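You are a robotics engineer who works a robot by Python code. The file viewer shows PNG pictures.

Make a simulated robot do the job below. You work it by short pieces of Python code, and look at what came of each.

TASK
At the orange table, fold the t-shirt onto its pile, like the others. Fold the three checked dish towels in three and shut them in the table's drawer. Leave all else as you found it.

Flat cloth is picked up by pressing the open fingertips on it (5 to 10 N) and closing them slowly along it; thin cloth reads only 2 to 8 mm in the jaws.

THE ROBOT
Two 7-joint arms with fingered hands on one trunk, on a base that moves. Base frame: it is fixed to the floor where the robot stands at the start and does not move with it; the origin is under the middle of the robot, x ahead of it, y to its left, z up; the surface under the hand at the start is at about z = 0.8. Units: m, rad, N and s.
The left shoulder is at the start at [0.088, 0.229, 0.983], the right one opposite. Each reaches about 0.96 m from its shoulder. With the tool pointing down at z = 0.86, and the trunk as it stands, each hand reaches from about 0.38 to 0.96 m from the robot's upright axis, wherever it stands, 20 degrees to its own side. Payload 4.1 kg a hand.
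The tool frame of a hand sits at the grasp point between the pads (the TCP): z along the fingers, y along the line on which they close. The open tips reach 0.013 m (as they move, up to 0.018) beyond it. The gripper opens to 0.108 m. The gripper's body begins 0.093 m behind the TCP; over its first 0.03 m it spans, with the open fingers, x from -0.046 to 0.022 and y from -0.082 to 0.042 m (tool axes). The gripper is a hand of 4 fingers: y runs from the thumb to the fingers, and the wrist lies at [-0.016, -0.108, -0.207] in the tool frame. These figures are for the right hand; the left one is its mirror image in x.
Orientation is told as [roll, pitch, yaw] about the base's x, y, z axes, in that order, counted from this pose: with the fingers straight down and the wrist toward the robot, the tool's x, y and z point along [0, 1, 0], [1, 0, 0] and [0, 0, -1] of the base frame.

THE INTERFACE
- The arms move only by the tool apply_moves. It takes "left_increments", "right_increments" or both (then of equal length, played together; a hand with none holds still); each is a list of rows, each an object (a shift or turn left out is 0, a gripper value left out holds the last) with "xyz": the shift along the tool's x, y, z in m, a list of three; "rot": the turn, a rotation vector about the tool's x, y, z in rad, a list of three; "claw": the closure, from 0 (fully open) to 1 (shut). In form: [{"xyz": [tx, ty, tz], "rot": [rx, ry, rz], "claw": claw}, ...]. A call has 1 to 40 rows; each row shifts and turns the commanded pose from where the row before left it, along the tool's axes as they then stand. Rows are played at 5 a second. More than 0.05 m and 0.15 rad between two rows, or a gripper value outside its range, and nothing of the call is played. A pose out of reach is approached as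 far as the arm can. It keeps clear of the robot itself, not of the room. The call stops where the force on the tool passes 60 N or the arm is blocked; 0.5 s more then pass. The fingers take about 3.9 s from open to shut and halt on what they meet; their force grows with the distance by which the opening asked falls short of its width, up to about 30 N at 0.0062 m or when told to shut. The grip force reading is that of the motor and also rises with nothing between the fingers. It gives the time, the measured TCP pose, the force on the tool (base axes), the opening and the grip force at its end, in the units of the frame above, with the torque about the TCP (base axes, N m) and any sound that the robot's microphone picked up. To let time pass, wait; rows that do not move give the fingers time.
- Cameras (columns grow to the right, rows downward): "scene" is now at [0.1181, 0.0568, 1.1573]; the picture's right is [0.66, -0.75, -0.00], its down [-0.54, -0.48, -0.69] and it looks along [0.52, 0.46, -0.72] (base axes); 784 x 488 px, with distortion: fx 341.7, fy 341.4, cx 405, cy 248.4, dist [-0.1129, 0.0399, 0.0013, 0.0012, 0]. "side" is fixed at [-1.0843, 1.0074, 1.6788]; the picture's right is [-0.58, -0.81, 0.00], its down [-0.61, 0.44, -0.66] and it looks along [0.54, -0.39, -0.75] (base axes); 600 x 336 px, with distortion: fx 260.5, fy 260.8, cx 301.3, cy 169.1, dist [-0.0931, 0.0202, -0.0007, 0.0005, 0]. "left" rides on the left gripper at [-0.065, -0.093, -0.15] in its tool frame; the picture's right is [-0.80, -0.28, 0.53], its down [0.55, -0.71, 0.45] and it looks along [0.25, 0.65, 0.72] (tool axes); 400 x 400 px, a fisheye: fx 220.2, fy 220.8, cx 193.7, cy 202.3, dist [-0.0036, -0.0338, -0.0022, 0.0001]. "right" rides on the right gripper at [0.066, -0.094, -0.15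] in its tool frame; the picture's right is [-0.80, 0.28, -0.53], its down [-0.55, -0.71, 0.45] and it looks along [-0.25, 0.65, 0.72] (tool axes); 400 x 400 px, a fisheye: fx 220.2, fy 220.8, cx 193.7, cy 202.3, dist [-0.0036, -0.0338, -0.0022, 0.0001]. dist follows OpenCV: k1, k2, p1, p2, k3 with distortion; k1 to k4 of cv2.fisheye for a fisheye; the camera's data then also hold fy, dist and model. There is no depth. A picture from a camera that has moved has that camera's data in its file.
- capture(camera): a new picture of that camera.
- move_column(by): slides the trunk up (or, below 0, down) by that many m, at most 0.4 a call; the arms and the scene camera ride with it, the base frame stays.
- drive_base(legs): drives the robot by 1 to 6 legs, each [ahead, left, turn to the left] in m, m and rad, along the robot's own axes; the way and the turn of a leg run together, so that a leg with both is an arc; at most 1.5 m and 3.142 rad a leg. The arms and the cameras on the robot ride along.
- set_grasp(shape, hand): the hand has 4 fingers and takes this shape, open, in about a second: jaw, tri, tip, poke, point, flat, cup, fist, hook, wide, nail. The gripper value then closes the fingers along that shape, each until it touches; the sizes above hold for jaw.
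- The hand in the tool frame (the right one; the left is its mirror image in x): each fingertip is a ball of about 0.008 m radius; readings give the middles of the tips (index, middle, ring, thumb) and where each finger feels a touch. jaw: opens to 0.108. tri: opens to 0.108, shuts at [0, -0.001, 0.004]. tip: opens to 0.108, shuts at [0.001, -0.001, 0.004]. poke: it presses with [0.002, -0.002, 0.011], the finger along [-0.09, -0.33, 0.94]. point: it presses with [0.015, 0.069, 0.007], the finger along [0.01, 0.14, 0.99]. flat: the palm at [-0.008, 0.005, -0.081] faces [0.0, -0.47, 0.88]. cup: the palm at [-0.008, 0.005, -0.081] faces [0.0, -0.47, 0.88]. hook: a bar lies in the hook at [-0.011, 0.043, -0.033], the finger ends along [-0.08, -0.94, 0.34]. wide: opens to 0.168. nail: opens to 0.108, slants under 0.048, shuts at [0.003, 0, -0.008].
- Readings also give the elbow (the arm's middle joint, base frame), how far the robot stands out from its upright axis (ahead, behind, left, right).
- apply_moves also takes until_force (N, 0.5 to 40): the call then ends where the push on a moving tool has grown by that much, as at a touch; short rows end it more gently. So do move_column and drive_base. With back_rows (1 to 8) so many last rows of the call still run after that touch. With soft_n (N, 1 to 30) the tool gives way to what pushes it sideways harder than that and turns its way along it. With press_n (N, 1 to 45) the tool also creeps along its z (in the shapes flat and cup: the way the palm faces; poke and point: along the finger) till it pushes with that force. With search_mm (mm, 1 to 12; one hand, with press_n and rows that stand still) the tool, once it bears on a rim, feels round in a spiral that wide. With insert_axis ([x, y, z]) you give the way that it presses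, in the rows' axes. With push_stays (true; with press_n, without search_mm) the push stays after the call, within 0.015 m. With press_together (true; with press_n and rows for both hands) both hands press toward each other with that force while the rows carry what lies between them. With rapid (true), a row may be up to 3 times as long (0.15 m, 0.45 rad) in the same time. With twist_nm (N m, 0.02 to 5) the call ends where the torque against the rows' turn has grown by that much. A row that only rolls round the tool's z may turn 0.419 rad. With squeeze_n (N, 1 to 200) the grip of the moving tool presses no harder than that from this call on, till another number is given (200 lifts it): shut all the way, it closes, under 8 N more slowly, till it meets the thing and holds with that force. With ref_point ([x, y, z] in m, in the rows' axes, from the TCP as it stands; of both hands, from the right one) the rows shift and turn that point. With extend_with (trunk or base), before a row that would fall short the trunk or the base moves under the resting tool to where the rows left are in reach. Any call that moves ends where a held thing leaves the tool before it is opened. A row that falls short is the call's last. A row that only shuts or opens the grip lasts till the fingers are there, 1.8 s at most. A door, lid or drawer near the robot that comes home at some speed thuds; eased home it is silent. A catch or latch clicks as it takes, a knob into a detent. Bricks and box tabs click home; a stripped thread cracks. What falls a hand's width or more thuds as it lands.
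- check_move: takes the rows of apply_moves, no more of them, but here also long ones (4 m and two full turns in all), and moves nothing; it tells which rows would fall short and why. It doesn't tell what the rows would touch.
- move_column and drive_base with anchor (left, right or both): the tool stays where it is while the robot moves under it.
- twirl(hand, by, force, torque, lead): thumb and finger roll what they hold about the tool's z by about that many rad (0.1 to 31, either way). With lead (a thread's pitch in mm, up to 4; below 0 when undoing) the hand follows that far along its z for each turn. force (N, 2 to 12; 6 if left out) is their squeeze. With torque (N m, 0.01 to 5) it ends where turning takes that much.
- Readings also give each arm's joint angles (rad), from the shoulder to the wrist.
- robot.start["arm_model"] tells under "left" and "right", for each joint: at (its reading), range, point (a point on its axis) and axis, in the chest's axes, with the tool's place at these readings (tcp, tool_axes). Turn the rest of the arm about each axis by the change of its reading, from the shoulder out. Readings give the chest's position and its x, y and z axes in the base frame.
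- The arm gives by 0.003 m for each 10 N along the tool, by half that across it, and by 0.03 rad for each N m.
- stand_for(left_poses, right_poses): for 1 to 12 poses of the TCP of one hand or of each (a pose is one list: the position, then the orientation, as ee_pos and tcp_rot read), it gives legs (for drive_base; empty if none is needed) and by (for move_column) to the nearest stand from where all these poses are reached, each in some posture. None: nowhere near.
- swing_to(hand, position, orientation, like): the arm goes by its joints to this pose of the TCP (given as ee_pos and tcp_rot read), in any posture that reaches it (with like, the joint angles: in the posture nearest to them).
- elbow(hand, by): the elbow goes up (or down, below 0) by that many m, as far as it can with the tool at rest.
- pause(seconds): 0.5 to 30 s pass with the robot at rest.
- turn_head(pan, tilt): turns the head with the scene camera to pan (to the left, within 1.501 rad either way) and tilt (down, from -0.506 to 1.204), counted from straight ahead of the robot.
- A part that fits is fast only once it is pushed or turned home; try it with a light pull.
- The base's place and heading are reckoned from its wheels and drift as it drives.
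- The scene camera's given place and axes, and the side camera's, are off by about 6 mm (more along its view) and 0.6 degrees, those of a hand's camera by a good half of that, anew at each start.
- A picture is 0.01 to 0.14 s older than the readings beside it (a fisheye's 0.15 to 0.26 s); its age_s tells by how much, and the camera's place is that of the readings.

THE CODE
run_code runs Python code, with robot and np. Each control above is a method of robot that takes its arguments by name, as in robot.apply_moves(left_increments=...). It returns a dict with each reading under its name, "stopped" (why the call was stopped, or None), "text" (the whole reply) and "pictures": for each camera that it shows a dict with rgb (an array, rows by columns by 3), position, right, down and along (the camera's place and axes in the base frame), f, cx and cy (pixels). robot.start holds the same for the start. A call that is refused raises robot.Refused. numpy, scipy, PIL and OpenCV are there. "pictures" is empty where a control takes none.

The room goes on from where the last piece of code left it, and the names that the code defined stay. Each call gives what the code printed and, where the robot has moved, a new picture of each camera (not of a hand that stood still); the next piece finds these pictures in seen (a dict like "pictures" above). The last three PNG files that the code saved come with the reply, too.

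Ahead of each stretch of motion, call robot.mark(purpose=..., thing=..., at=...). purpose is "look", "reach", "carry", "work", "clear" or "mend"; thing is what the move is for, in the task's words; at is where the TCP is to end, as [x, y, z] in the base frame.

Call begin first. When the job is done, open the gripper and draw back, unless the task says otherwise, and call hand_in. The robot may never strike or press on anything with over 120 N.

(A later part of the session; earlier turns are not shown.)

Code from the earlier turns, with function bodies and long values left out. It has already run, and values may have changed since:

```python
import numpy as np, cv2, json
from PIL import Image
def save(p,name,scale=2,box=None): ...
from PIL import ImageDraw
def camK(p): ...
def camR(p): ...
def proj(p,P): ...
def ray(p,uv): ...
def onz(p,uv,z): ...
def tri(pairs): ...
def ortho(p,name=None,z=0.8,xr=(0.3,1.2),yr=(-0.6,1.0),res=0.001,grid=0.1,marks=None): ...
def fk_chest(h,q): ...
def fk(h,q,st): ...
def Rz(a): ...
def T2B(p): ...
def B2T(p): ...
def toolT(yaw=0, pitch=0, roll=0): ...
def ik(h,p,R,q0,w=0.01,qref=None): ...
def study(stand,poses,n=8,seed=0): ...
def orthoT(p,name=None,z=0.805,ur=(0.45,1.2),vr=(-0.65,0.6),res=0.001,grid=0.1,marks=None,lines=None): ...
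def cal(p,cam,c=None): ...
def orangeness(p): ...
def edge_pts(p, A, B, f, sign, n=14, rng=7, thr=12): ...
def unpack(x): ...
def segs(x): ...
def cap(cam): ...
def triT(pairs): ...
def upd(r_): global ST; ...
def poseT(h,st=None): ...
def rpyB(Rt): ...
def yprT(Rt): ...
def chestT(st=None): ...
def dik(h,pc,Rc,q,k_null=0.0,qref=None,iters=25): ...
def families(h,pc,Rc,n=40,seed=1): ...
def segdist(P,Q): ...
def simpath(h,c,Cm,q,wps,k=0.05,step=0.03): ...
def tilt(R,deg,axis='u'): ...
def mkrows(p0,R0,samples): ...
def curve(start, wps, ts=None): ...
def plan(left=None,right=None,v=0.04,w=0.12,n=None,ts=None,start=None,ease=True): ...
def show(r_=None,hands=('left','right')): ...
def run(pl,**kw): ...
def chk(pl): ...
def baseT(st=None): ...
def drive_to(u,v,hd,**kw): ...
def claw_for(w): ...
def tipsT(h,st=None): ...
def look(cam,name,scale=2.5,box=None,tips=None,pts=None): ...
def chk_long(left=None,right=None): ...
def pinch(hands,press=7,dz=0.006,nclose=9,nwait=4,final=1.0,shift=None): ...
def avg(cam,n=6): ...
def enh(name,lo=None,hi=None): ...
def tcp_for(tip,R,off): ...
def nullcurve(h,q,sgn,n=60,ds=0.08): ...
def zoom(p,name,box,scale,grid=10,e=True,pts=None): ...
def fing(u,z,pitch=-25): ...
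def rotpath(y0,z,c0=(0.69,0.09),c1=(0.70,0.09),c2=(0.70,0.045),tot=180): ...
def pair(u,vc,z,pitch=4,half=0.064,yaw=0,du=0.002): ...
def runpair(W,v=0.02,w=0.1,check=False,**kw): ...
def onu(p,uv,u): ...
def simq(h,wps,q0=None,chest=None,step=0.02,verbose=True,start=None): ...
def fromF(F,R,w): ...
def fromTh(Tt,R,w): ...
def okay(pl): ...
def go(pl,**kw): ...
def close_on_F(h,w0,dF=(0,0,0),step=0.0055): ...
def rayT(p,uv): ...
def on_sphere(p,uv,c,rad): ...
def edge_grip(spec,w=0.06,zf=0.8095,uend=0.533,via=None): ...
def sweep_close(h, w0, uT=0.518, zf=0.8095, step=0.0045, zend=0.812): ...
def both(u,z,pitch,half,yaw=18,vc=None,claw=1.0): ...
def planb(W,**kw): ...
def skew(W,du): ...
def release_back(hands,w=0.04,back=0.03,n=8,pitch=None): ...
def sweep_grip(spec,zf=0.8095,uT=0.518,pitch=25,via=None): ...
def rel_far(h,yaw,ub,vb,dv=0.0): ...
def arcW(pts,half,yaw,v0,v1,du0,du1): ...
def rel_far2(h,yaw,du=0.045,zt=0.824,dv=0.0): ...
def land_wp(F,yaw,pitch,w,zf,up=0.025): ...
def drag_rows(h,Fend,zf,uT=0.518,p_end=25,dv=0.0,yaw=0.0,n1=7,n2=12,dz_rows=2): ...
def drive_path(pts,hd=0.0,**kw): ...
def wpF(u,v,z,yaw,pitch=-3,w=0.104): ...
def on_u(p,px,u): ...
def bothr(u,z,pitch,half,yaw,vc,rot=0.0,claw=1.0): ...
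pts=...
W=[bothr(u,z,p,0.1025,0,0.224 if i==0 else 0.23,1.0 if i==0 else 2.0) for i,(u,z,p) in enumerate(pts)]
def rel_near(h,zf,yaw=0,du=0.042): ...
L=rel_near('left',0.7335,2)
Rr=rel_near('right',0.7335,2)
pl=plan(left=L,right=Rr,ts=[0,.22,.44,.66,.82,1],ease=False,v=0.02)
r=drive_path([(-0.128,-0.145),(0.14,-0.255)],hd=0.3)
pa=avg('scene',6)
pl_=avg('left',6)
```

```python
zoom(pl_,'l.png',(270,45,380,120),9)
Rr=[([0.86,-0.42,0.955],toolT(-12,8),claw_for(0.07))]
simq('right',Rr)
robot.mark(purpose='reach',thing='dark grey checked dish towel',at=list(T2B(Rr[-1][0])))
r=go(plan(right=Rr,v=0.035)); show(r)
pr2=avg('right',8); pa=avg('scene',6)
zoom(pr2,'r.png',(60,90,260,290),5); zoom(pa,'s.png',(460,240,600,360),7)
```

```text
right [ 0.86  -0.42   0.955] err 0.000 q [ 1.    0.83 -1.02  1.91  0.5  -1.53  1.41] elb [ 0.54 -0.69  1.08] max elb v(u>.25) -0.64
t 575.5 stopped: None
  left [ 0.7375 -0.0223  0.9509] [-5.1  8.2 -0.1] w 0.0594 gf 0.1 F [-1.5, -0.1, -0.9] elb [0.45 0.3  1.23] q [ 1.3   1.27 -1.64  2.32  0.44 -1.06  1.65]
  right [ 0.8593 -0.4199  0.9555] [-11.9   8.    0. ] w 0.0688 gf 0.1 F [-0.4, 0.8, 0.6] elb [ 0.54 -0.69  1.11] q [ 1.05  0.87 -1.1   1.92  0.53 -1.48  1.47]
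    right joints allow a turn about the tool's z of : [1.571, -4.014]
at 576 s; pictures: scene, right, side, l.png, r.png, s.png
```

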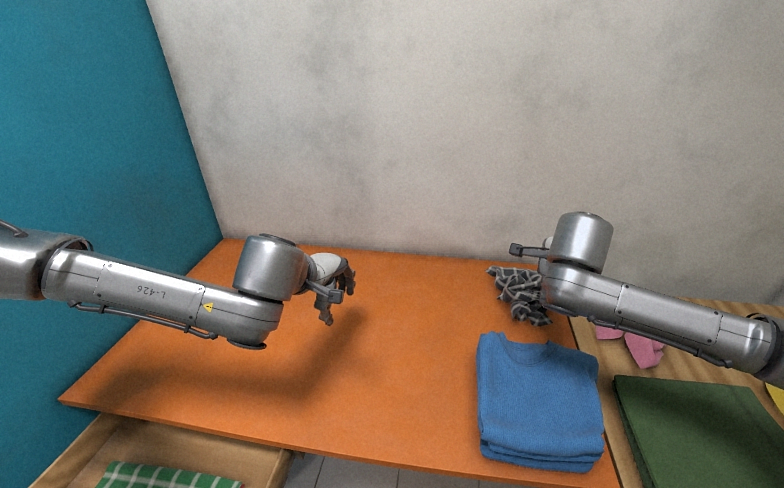

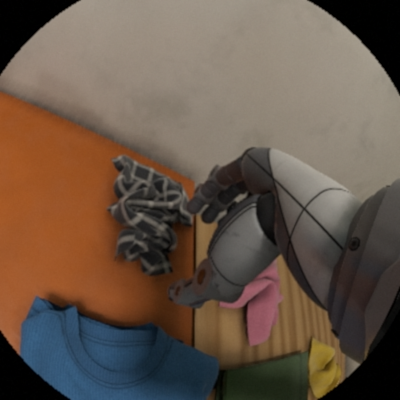

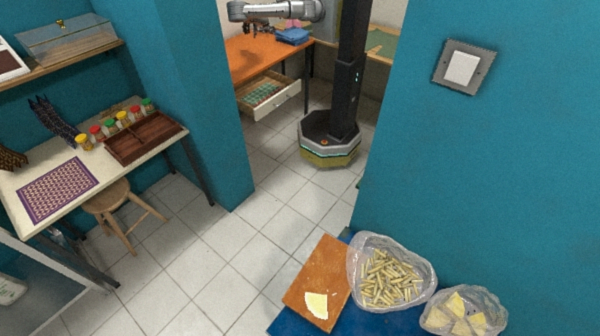

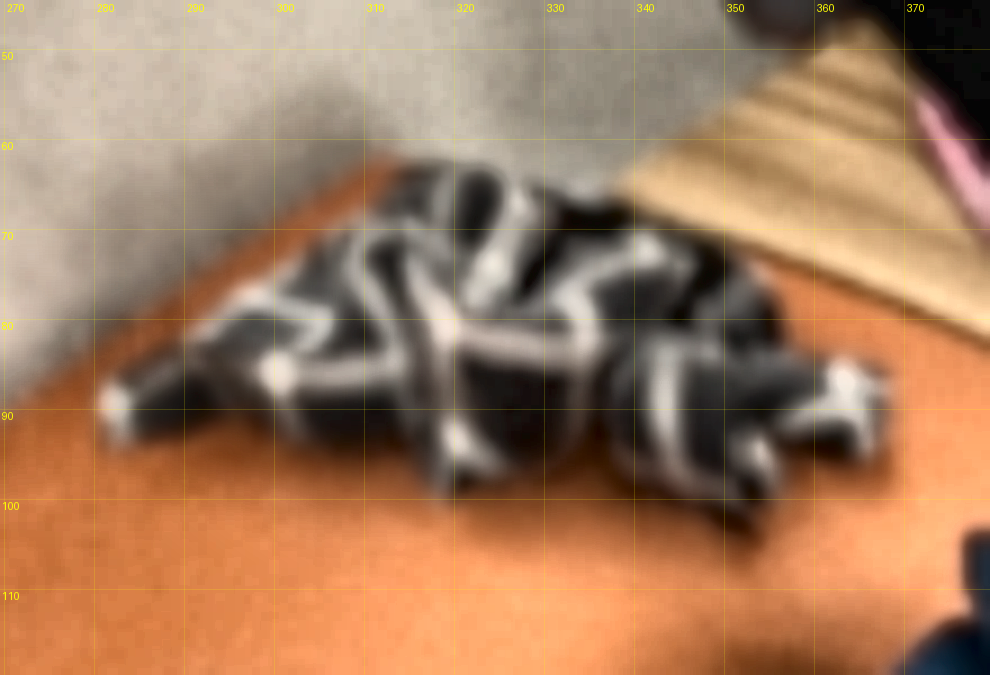

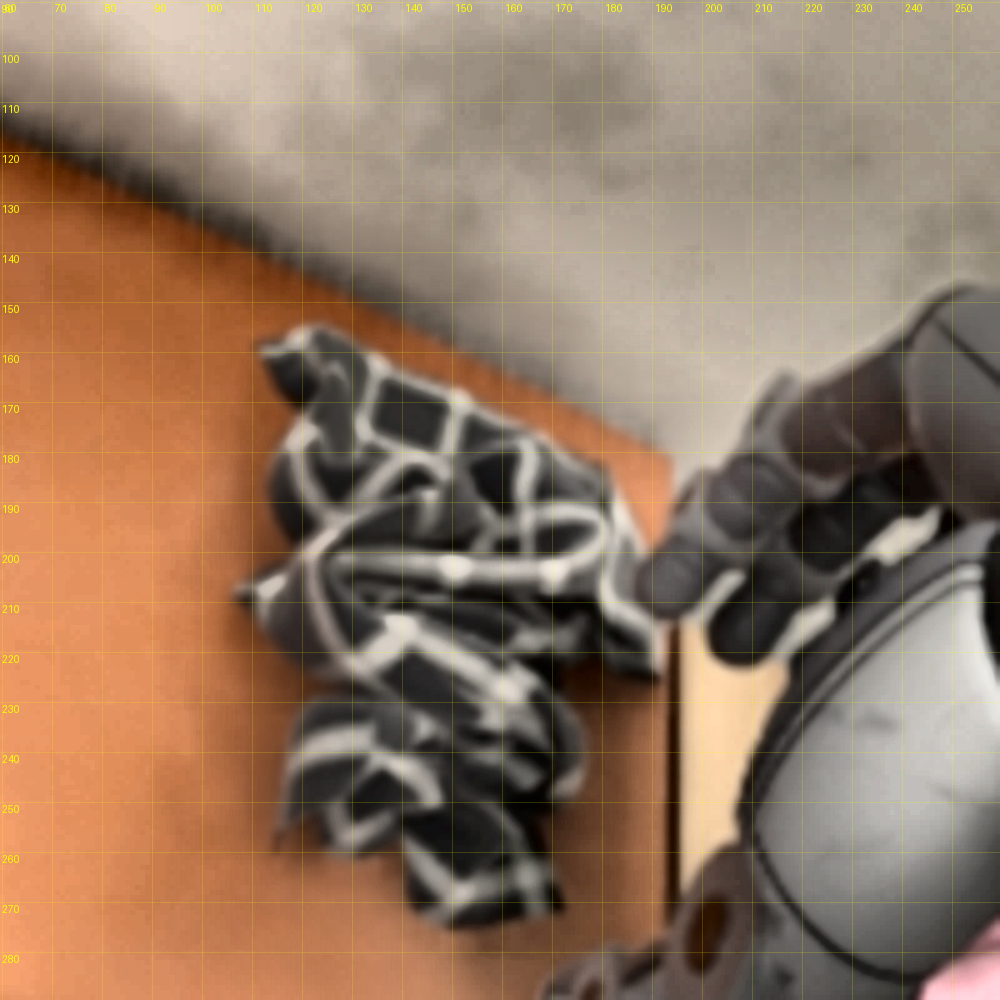

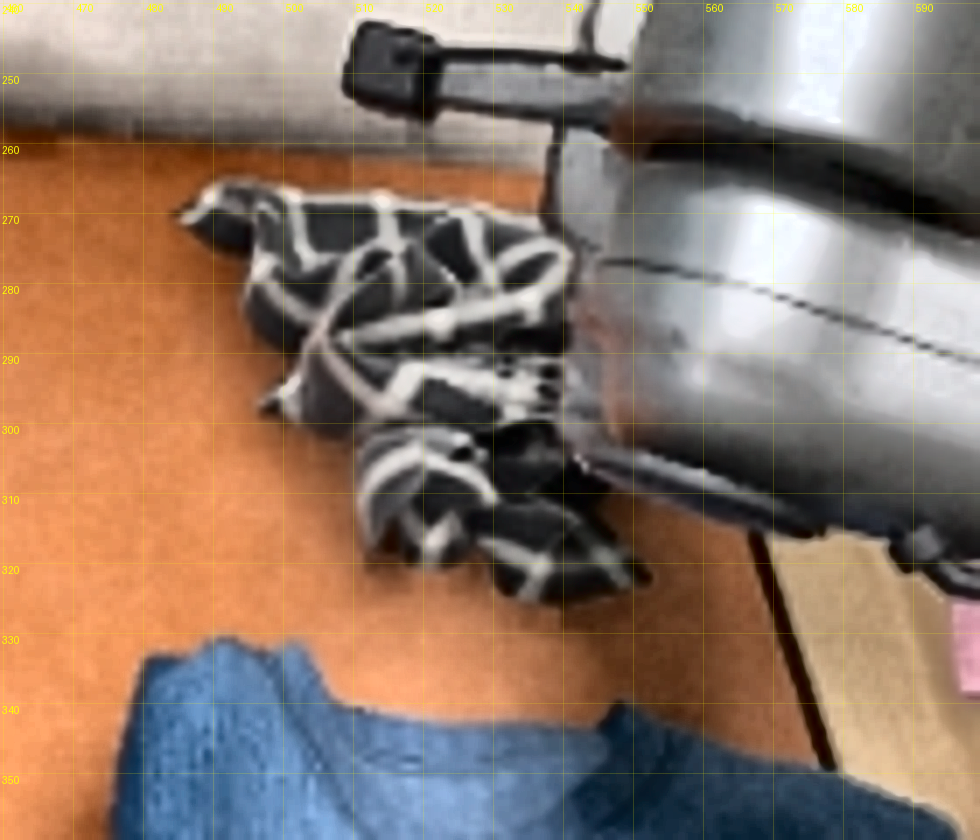

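```python
names=['NRtip','NRcross','Ncross2','NLtip','dome','notch cross','FLtip','MLtip','mid','domecross']
for nm,l,rr,s_ in [('NRtip',None,(172,272),(551,322)),('NRcross',None,(165,265),(547,320)),('Ncross2',(363,88),(151,268),(535,320.5)),('NLtip',(354,105),(115,260),(511,321)),
                 ('notch cross',(354,95),(130,257),(520,318)),('dome top',(344,83),(134,241),(518,304)),('FLtip',(282,90),(111,159),(483,270)),('MLtip',(318,99),(106,208),(495,298)),('mid',(334,78),(139,215),(516,292.5)),('far cross',None,(152,170),(513,268)),('ridge',(324,74),(150,203),(521,286))]:
    pairs=[(pr2,rr),(pa,s_)]+([(pl_,l)] if l else [])
    X,e=triT(pairs); X2,e2=triT([(pr2,rr),(pa,s_)]); print(nm,np.round(X,3),e,np.round(X2,3))
import cv2
def enh(p,name,box,scale,gamma=0.55):
    im=np.array(p['rgb'],np.float32)[box[1]:box[3],box[0]:box[2]]/255
    im=cv2.resize(im,None,fx=scale,fy=scale,interpolation=cv2.INTER_CUBIC).clip(0,1)
    im=im**gamma; lo,hi=np.percentile(im,0.5),np.percentile(im,99.8); im=((im-lo)/(hi-lo)).clip(0,1)
    I=Image.fromarray((im*255).astype(np.uint8)); D=ImageDraw.Draw(I)
    for x in range((box[0]//10+1)*10,box[2],10): D.line([(x+.5-box[0])*scale,0,(x+.5-box[0])*scale,8],fill=(255,255,0)); D.text(((x+.5-box[0])*scale+2,8),str(x),fill=(255,255,0))
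    for y in range((box[1]//10+1)*10,box[3],10): D.line([0,(y+.5-box[1])*scale,8,(y+.5-box[1])*scale],fill=(255,255,0)); D.text((10,(y+.5-box[1])*scale-5),str(y),fill=(255,255,0))
    I.save(name)
pr2=avg('right',20)
enh(pr2,'r.png',(100,205,190,290),11); enh(avg('scene',20),'s.png',(495,285,560,335),14)
```

```text
NRtip [ 0.902 -0.479  0.809] [0.0006 0.0006] [ 0.902 -0.479  0.809]
NRcross [ 0.916 -0.472  0.799] [0.0014 0.0014] [ 0.916 -0.472  0.799]
Ncross2 [ 0.889 -0.437  0.823] [0.0016 0.0023 0.001 ] [ 0.894 -0.439  0.817]
NLtip [ 0.89  -0.385  0.808] [0.0024 0.0031 0.0029] [ 0.891 -0.384  0.809]
notch cross [ 0.898 -0.404  0.817] [0.0018 0.0023 0.0009] [ 0.903 -0.406  0.81 ]
dome top [ 0.91  -0.395  0.848] [0.0031 0.0023 0.001 ] [ 0.906 -0.394  0.852]
FLtip [ 1.062 -0.32   0.824] [0.0037 0.0045 0.0015] [ 1.102 -0.322  0.79 ]
MLtip [ 0.967 -0.349  0.81 ] [0.0016 0.0024 0.0009] [ 0.977 -0.35   0.799]
mid [ 0.942 -0.393  0.855] [0.0042 0.0031 0.005 ] [ 0.955 -0.395  0.845]
far cross [ 1.104 -0.407  0.809] [0.0024 0.0024] [ 1.104 -0.407  0.809]
ridge [ 0.985 -0.409  0.844] [0.0015 0.0015 0.0005] [ 0.996 -0.412  0.834]
at 576 s; pictures: r.png, s.png
```

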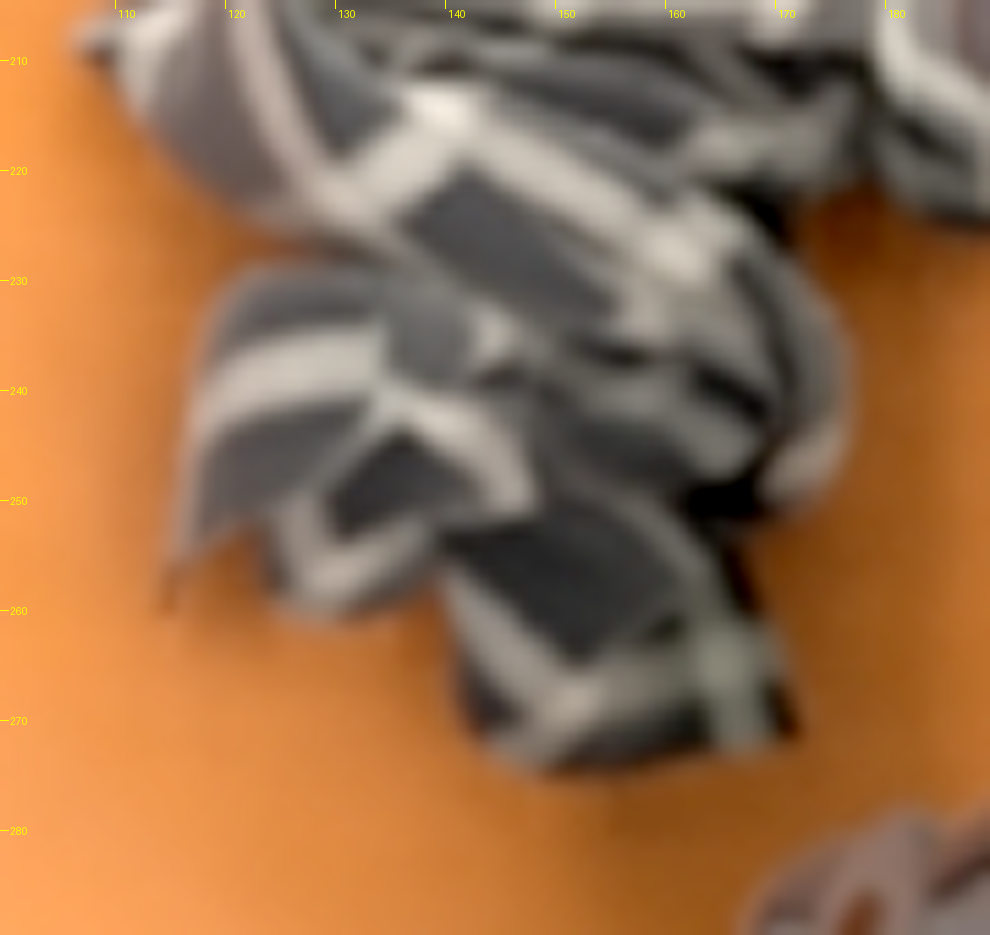

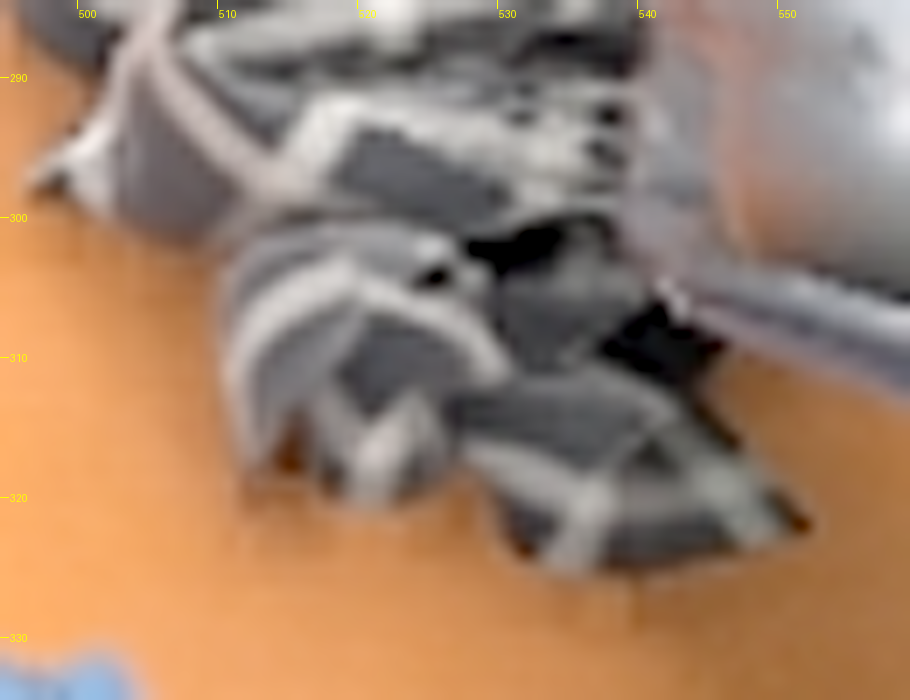

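```python
enh(pr2,'r.png',(100,145,205,235),10); enh(avg('scene',20),'s.png',(478,255,560,305),12); enh(avg('left',20),'l.png',(272,52,378,112),10)
```

```text
at 576 s; pictures: r.png, s.png, l.png
```

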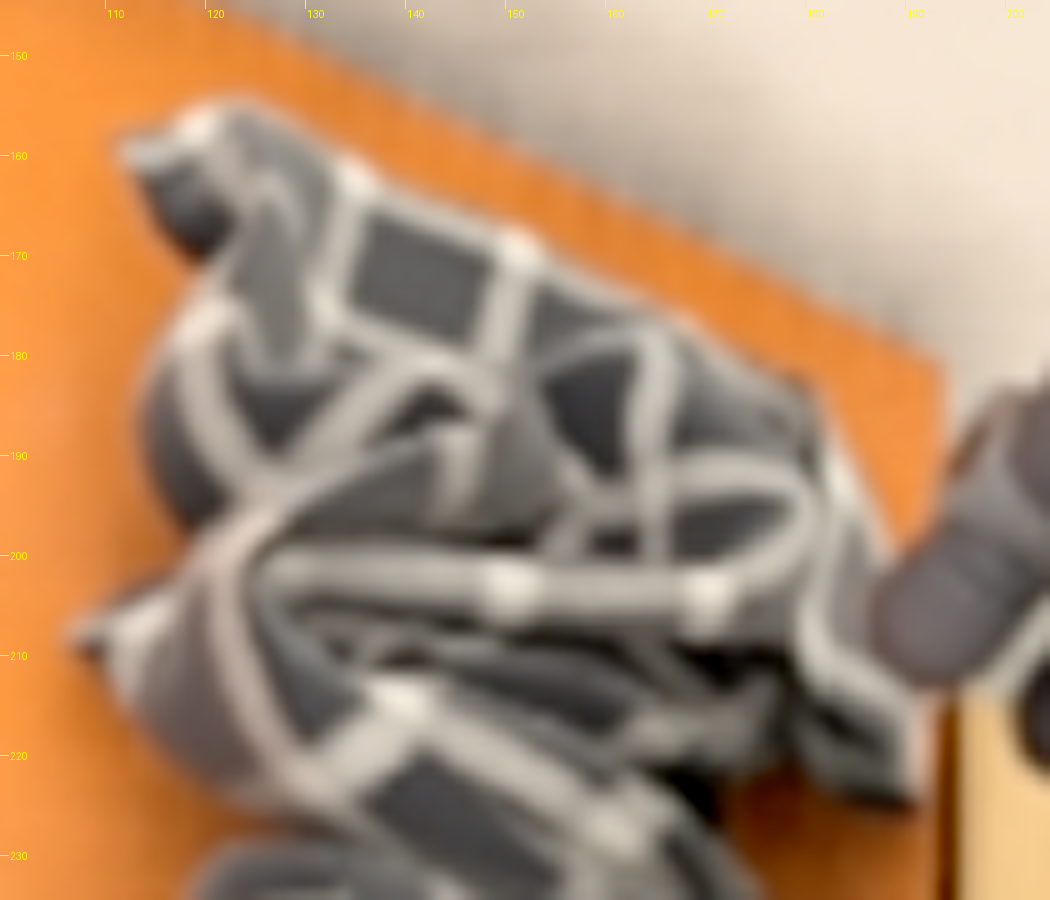

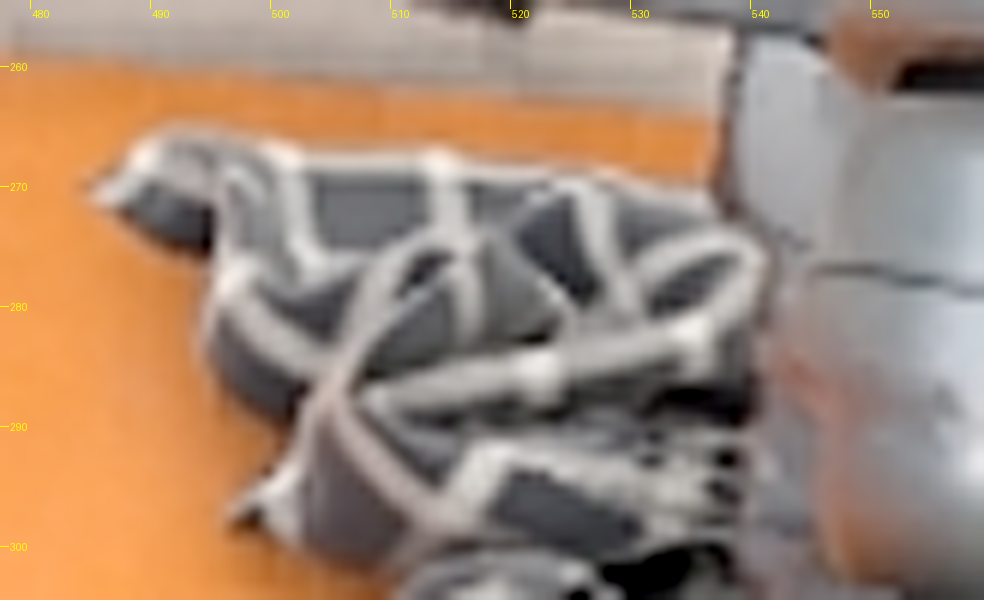

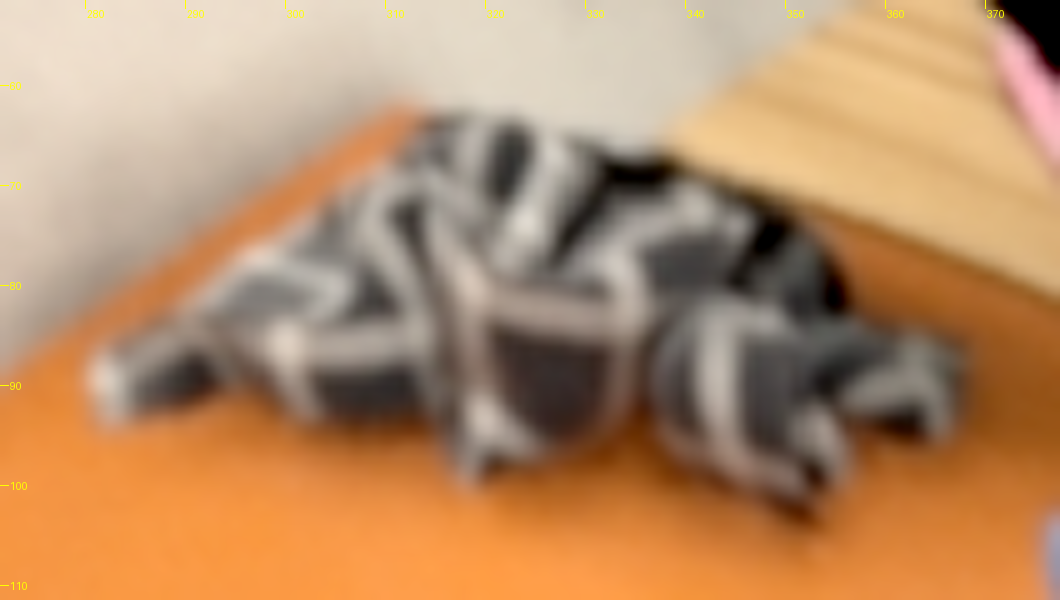

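```python
print(triT([(pr2,(156,325)),(pa,(547,340))]), triT([(pr2,(37,297)),(pa,(491,331))]), triT([(pr2,(77,307)),(pa,(500,332))]))
R=toolT(15,1); w=0.046
Pn=fromF([0.918,-0.453,0.819],R,w); print(Pn, Pn+R@np.array([0,-w/2-0.0085,0.003]))
Rr=[(Pn+[0,0.003,0.055],toolT(10,3),claw_for(w)),(Pn,R,claw_for(w))]
simq('right',Rr)
print(okay(plan(right=Rr,v=0.02)))
```

```text
(array([ 0.8042, -0.4431,  0.8507]), array([0.0003, 0.0003])) (array([ 0.7851, -0.3129,  0.8833]), array([0.0075, 0.0075])) (array([ 0.7976, -0.3441,  0.8658]), array([0.0026, 0.0026]))
[ 0.8885 -0.4609  0.8225] [ 0.8581 -0.469   0.8189]
right [ 0.888 -0.458  0.877] err 0.000 q [ 0.96  0.92 -1.11  1.72  0.7  -1.01  0.99] elb [ 0.52 -0.72  1.09] max elb v(u>.25) -0.70
right [ 0.888 -0.461  0.822] err 0.000 q [ 0.92  0.88 -1.14  1.62  0.73 -0.89  0.87] elb [ 0.51 -0.71  1.07] max elb v(u>.25) -0.71
True
at 576 s; pictures: scene, side
```

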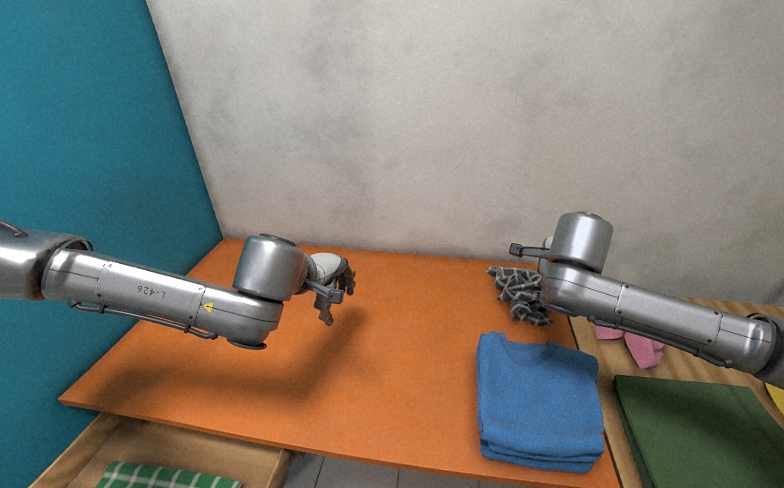

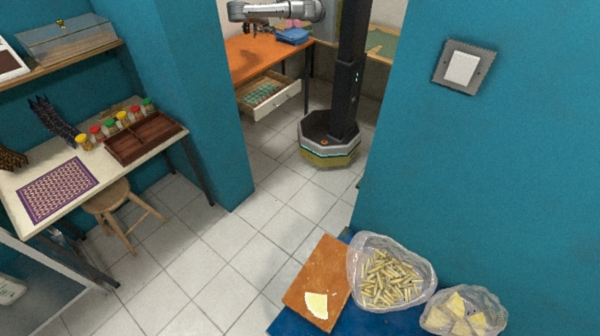

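```python
robot.mark(purpose='reach',thing='dark grey checked dish towel',at=list(T2B(Pn)))
r=go(plan(right=[(Pn+[0,0.002,0.05],toolT(13,2),claw_for(w))],v=0.025)); show(r,['right'])
pr3=avg('right',12)
enh(pr3,'r.png',(70,120,270,320),5)
for nm,a,b in [('NRtip',(172,272),None)]: pass
for X in [(0.902,-0.479,0.809),(0.892,-0.438,0.82),(0.89,-0.385,0.808),(0.90,-0.404,0.815)]: print(X,np.round(proj(pr3,T2B(X))[0]))
```

```text
t 577.7 stopped: None
  right [ 0.889  -0.4589  0.8729] [12.9  2.1  0. ] w 0.0472 gf 0.0 F [-1.4, 0.3, -2.2] elb [ 0.51 -0.72  1.1 ] q [ 0.99  0.94 -1.16  1.7   0.75 -0.95  0.95]
    right joints allow a turn about the tool's z of : [2.443, -1.745]
(0.902, -0.479, 0.809) [179. 267.]
(0.892, -0.438, 0.82) [152. 247.]
(0.89, -0.385, 0.808) [112. 219.]
(0.9, -0.404, 0.815) [132. 223.]
at 578 s; pictures: scene, right, side, r.png
```

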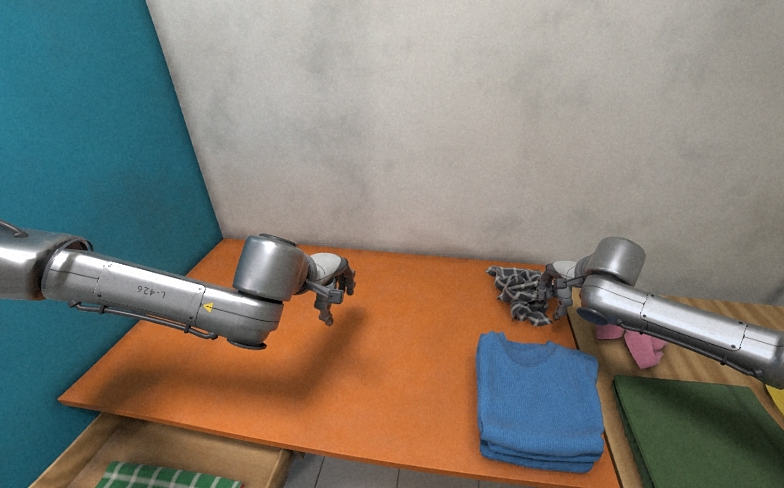

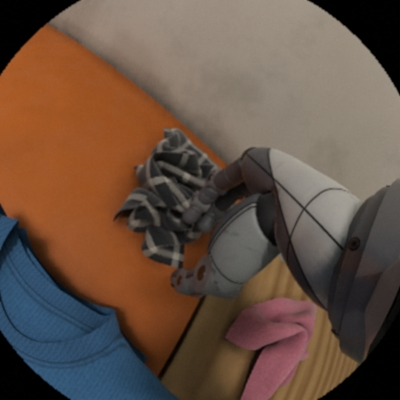

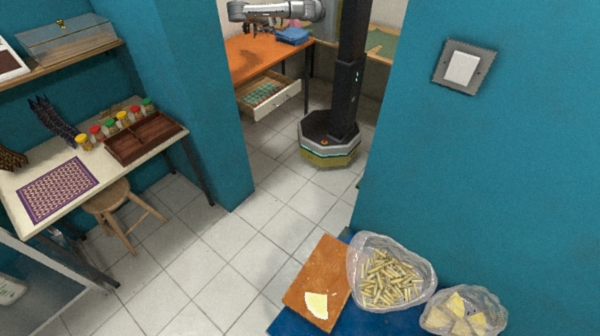

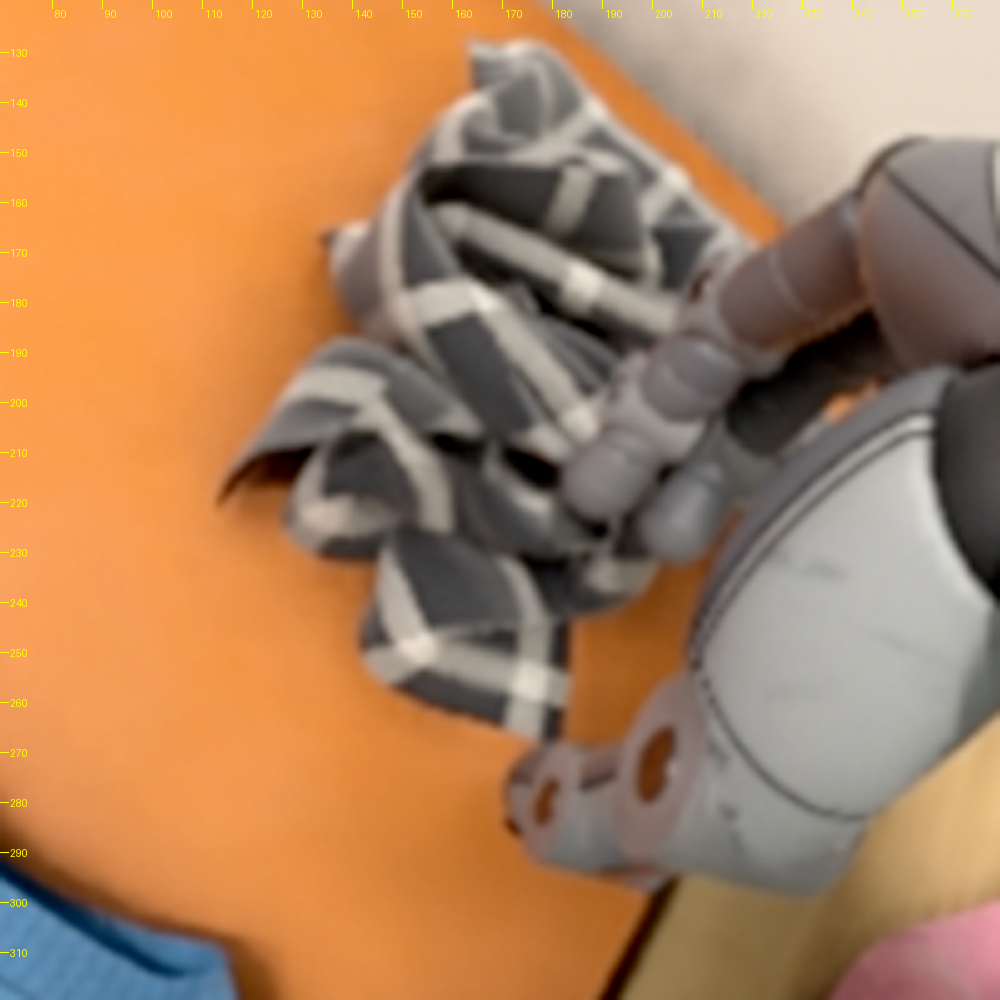

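```python
pa=avg('scene',10); enh(pa,'s.png',(495,280,575,335),12)
for nm,a,b,l in [('c0',(165,265),(176,256),None),('c1',(151,268),(153,249),(363,88)),('hem1',(147,273),(143,251),None),('tip',(172,272),(181,268),None),('NL',(115,260),(113,219.5),(354,104)),('inner',(130,257),(134,222.5),(354,95)),('dome',(134,240),(143,200),None),('side1',(160,253),(174,234),None)]:
    X,e=triT([(pr2,a),(pr3,b)]+([(pl_,l)] if l else [])); print(nm,np.round(X,3),e)
```

```text
c0 [ 0.914 -0.469  0.803] [0.0003 0.0003]
c1 [ 0.891 -0.439  0.822] [0.0012 0.0011 0.0005]
hem1 [ 0.881 -0.433  0.821] [0.0008 0.0008]
tip [ 0.905 -0.482  0.805] [0.0003 0.0003]
NL [ 0.89  -0.387  0.808] [0.0011 0.0006 0.0016]
inner [ 0.9   -0.406  0.817] [0.0005 0.0012 0.0012]
dome [ 0.911 -0.398  0.846] [0.0005 0.0005]
side1 [ 0.918 -0.447  0.829] [0.0007 0.0007]
at 578 s; pictures: s.png
```

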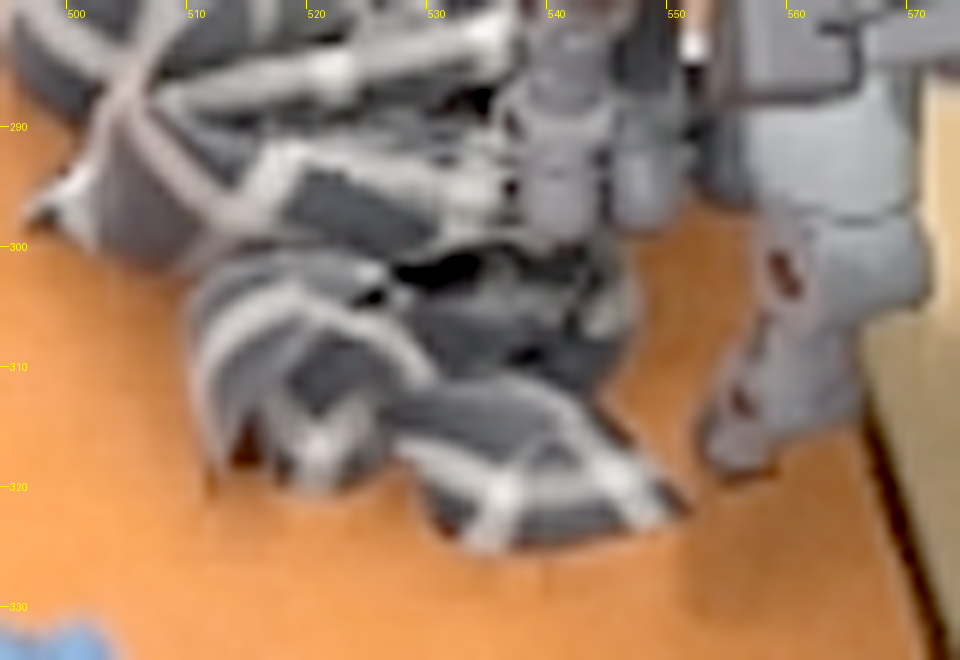

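```python
R=toolT(23,2); w=0.046
Pn=fromF([0.918,-0.452,0.8185],R,w); print(Pn)
r=go(plan(right=[(Pn,R,claw_for(w))],v=0.015))
r=pinch(['right'],press=7,dz=0.006,nclose=10,nwait=4,shift={'right':-0.004}); show(r,['right'])
p0,R0=poseT('right')
robot.mark(purpose='carry',thing='dark grey checked dish towel',at=list(T2B(p0+[0,-0.02,0.05])))
r=go(plan(right=[(p0+[-0.003,-0.018,0.05],toolT(18,3),1.0)],v=0.015)); show(r,['right'])
pr4=avg('right',8); enh(pr4,'r.png',(70,120,270,320),5); enh(avg('scene',8),'s.png',(480,255,590,345),9)
```

```text
[ 0.8898 -0.464   0.8214]
t 583.2 stopped: stopped in row 16 (right hand): the held thing left the tool; the commanded pose is now the measured one
  right [ 0.8885 -0.464   0.8131] [23.1  2.1 -0.1] w 0.0072 gf 29.7 F [0.6, -0.8, 0.3] elb [ 0.51 -0.72  1.08] q [ 0.95  0.92 -1.23  1.59  0.82 -0.74  0.73]
    right joints allow a turn about the tool's z of : [2.443, -0.349]
    stopped in row 16 (right hand) : the held thing left the tool; the commanded pose is now the measured one
t 584.8 stopped: None
  right [ 0.8859 -0.4826  0.8628] [17.9  3.   0.1] w 0.0 gf 2.8 F [0.7, 2.2, -0.7] elb [ 0.5  -0.74  1.11] q [ 0.97  1.   -1.17  1.69  0.8  -0.83  0.83]
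    right joints allow a turn about the tool's z of : [2.618, -1.745]
at 586 s; pictures: scene, right, side, r.png, s.png
```

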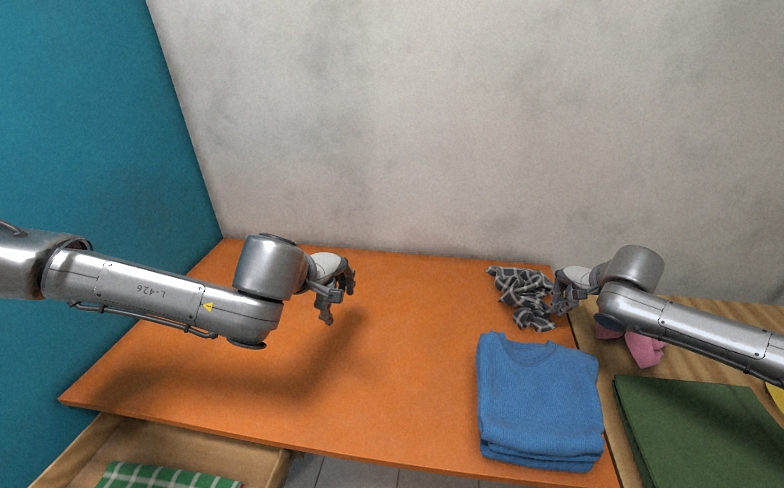

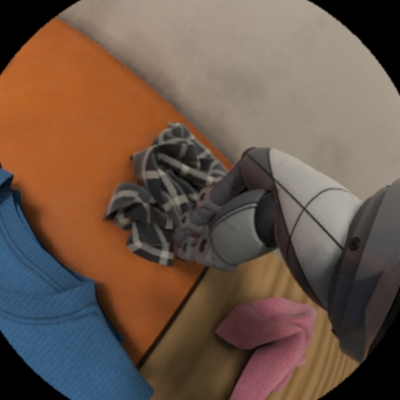

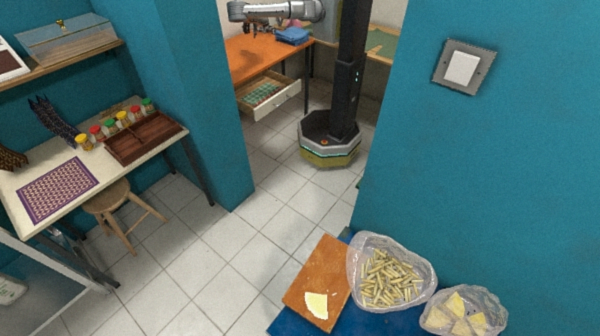

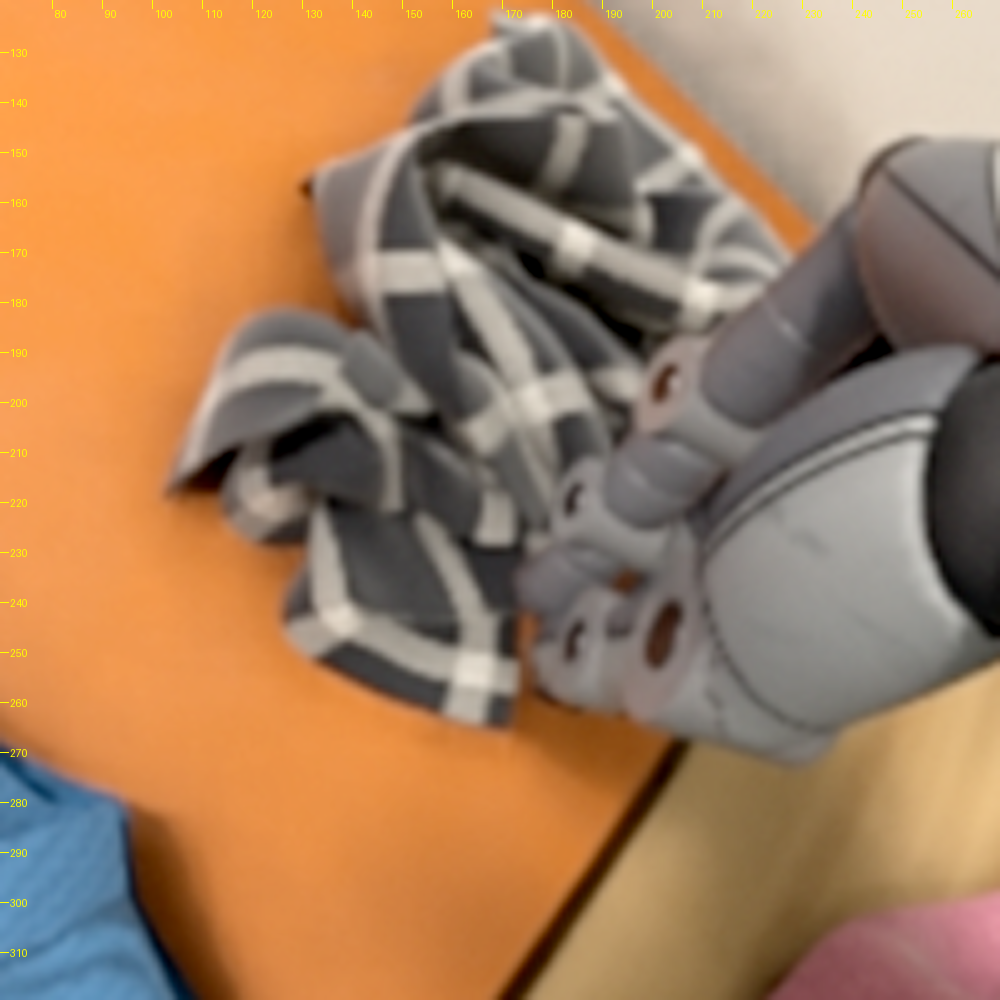

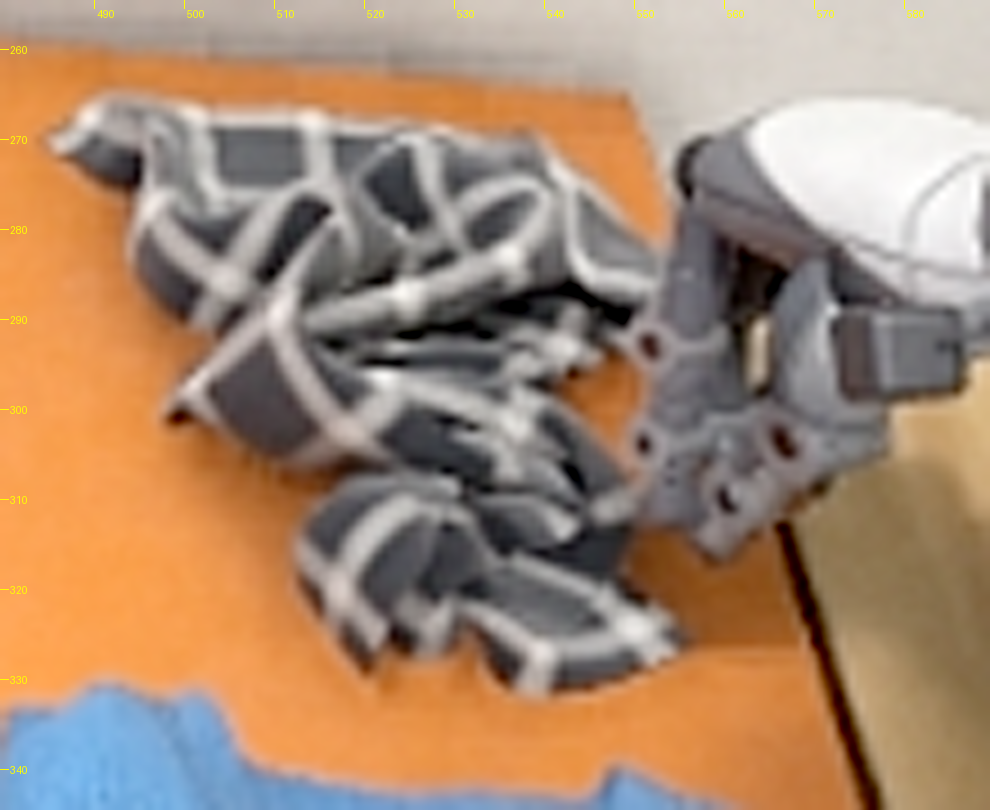

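```python
pl_=avg('left',20); pa=avg('scene',10); enh(pl_,'l.png',(300,55,385,120),12)
for nm,a,b in [('c0',(164,254),(550.5,324)),('c1',(138,244),(539.5,328)),('hem1',(127,245),(539,331.5)),('tip',(172,265),(556,325)),('NL',(103,218),(521,329)),('inner',(121,219),(527,324)),('ridge',(152,223),(537,317)),('edge1',(169,226),(547,312))]:
    X,e=triT([(pr4,a),(pa,b)]); print(nm,np.round(X,3),e, np.round(proj(pl_,T2B(X))[0]))
```

```text
c0 [ 0.893 -0.476  0.81 ] [0.0001 0.0001] [369.  87.]
c1 [ 0.88  -0.448  0.806] [0.0002 0.0002] [369.  94.]
hem1 [ 0.865 -0.443  0.811] [0.002 0.002] [373.  96.]
tip [ 0.891 -0.489  0.81 ] [0.0012 0.0012] [372.  85.]
NL [ 0.868 -0.404  0.808] [0.0002 0.0002] [364. 104.]
inner [ 0.88  -0.417  0.814] [0.0003 0.0003] [362.  97.]
ridge [ 0.903 -0.443  0.819] [0.0005 0.0005] [360.  87.]
edge1 [ 0.893 -0.457  0.849] [0.0012 0.0012] [363.  75.]
at 588 s; pictures: l.png
```

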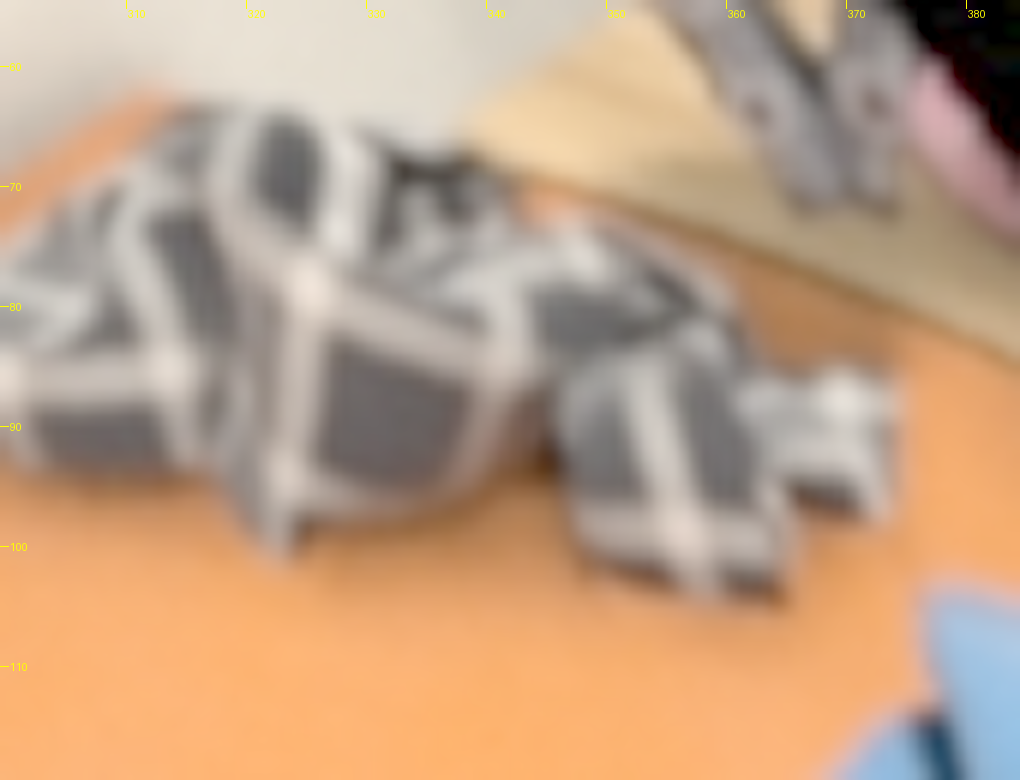

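```python
R=toolT(82,2); w=0.054
Pn=fromF([0.896,-0.439,0.8185],R,w); print(Pn, Pn+R@np.array([0,-w/2-0.0085,0.003]))
Rr=[(Pn+[0,-0.003,0.06],toolT(55,2),claw_for(0.04)),(Pn+[0,0,0.04],R,claw_for(w))]
simq('right',Rr+[(Pn,R,0)])
robot.mark(purpose='mend',thing='dark grey checked dish towel',at=list(T2B(Pn)))
r=go(plan(right=Rr,v=0.02,w=0.12,ts=[0,0.55,1])); show(r,['right'])
pr5=avg('right',8); enh(pr5,'r.png',(80,130,280,330),5)
for X in [(0.893,-0.476,0.81),(0.88,-0.448,0.81),(0.891,-0.489,0.808),(0.868,-0.404,0.808),(0.896,-0.439,0.81)]: print(X,np.round(proj(pr5,T2B(X))[0]))
```

```text
[ 0.8912 -0.4733  0.8213] [ 0.8863 -0.5083  0.8171]
right [ 0.891 -0.476  0.881] err 0.000 q [ 1.1   0.98 -1.14  1.47  1.64 -0.81 -0.34] elb [ 0.53 -0.72  1.14] max elb v(u>.25) -0.72
right [ 0.891 -0.473  0.861] err 0.000 q [ 1.1   0.8  -0.96  1.11  1.89 -1.18 -1.07] elb [ 0.56 -0.67  1.11] max elb v(u>.25) -0.67
right [ 0.891 -0.473  0.821] err 0.000 q [ 1.06  0.74 -0.95  1.04  1.86 -1.17 -1.13] elb [ 0.56 -0.66  1.09] max elb v(u>.25) -0.66
t 591.5 stopped: None
  right [ 0.8909 -0.4729  0.86  ] [82.2  2.2  0.1] w 0.05 gf 0.1 F [0.8, 0.8, 1.1] elb [ 0.56 -0.67  1.12] q [ 1.13  0.81 -1.03  1.1   1.95 -1.15 -1.09]
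    right joints allow a turn about the tool's z of : [3.665, -0.349]
(0.893, -0.476, 0.81) [167. 265.]
(0.88, -0.448, 0.81) [162. 238.]
(0.891, -0.489, 0.808) [162. 276.]
(0.868, -0.404, 0.808) [161. 204.]
(0.896, -0.439, 0.81) [176. 237.]
at 591 s; pictures: scene, right, side, r.png
```

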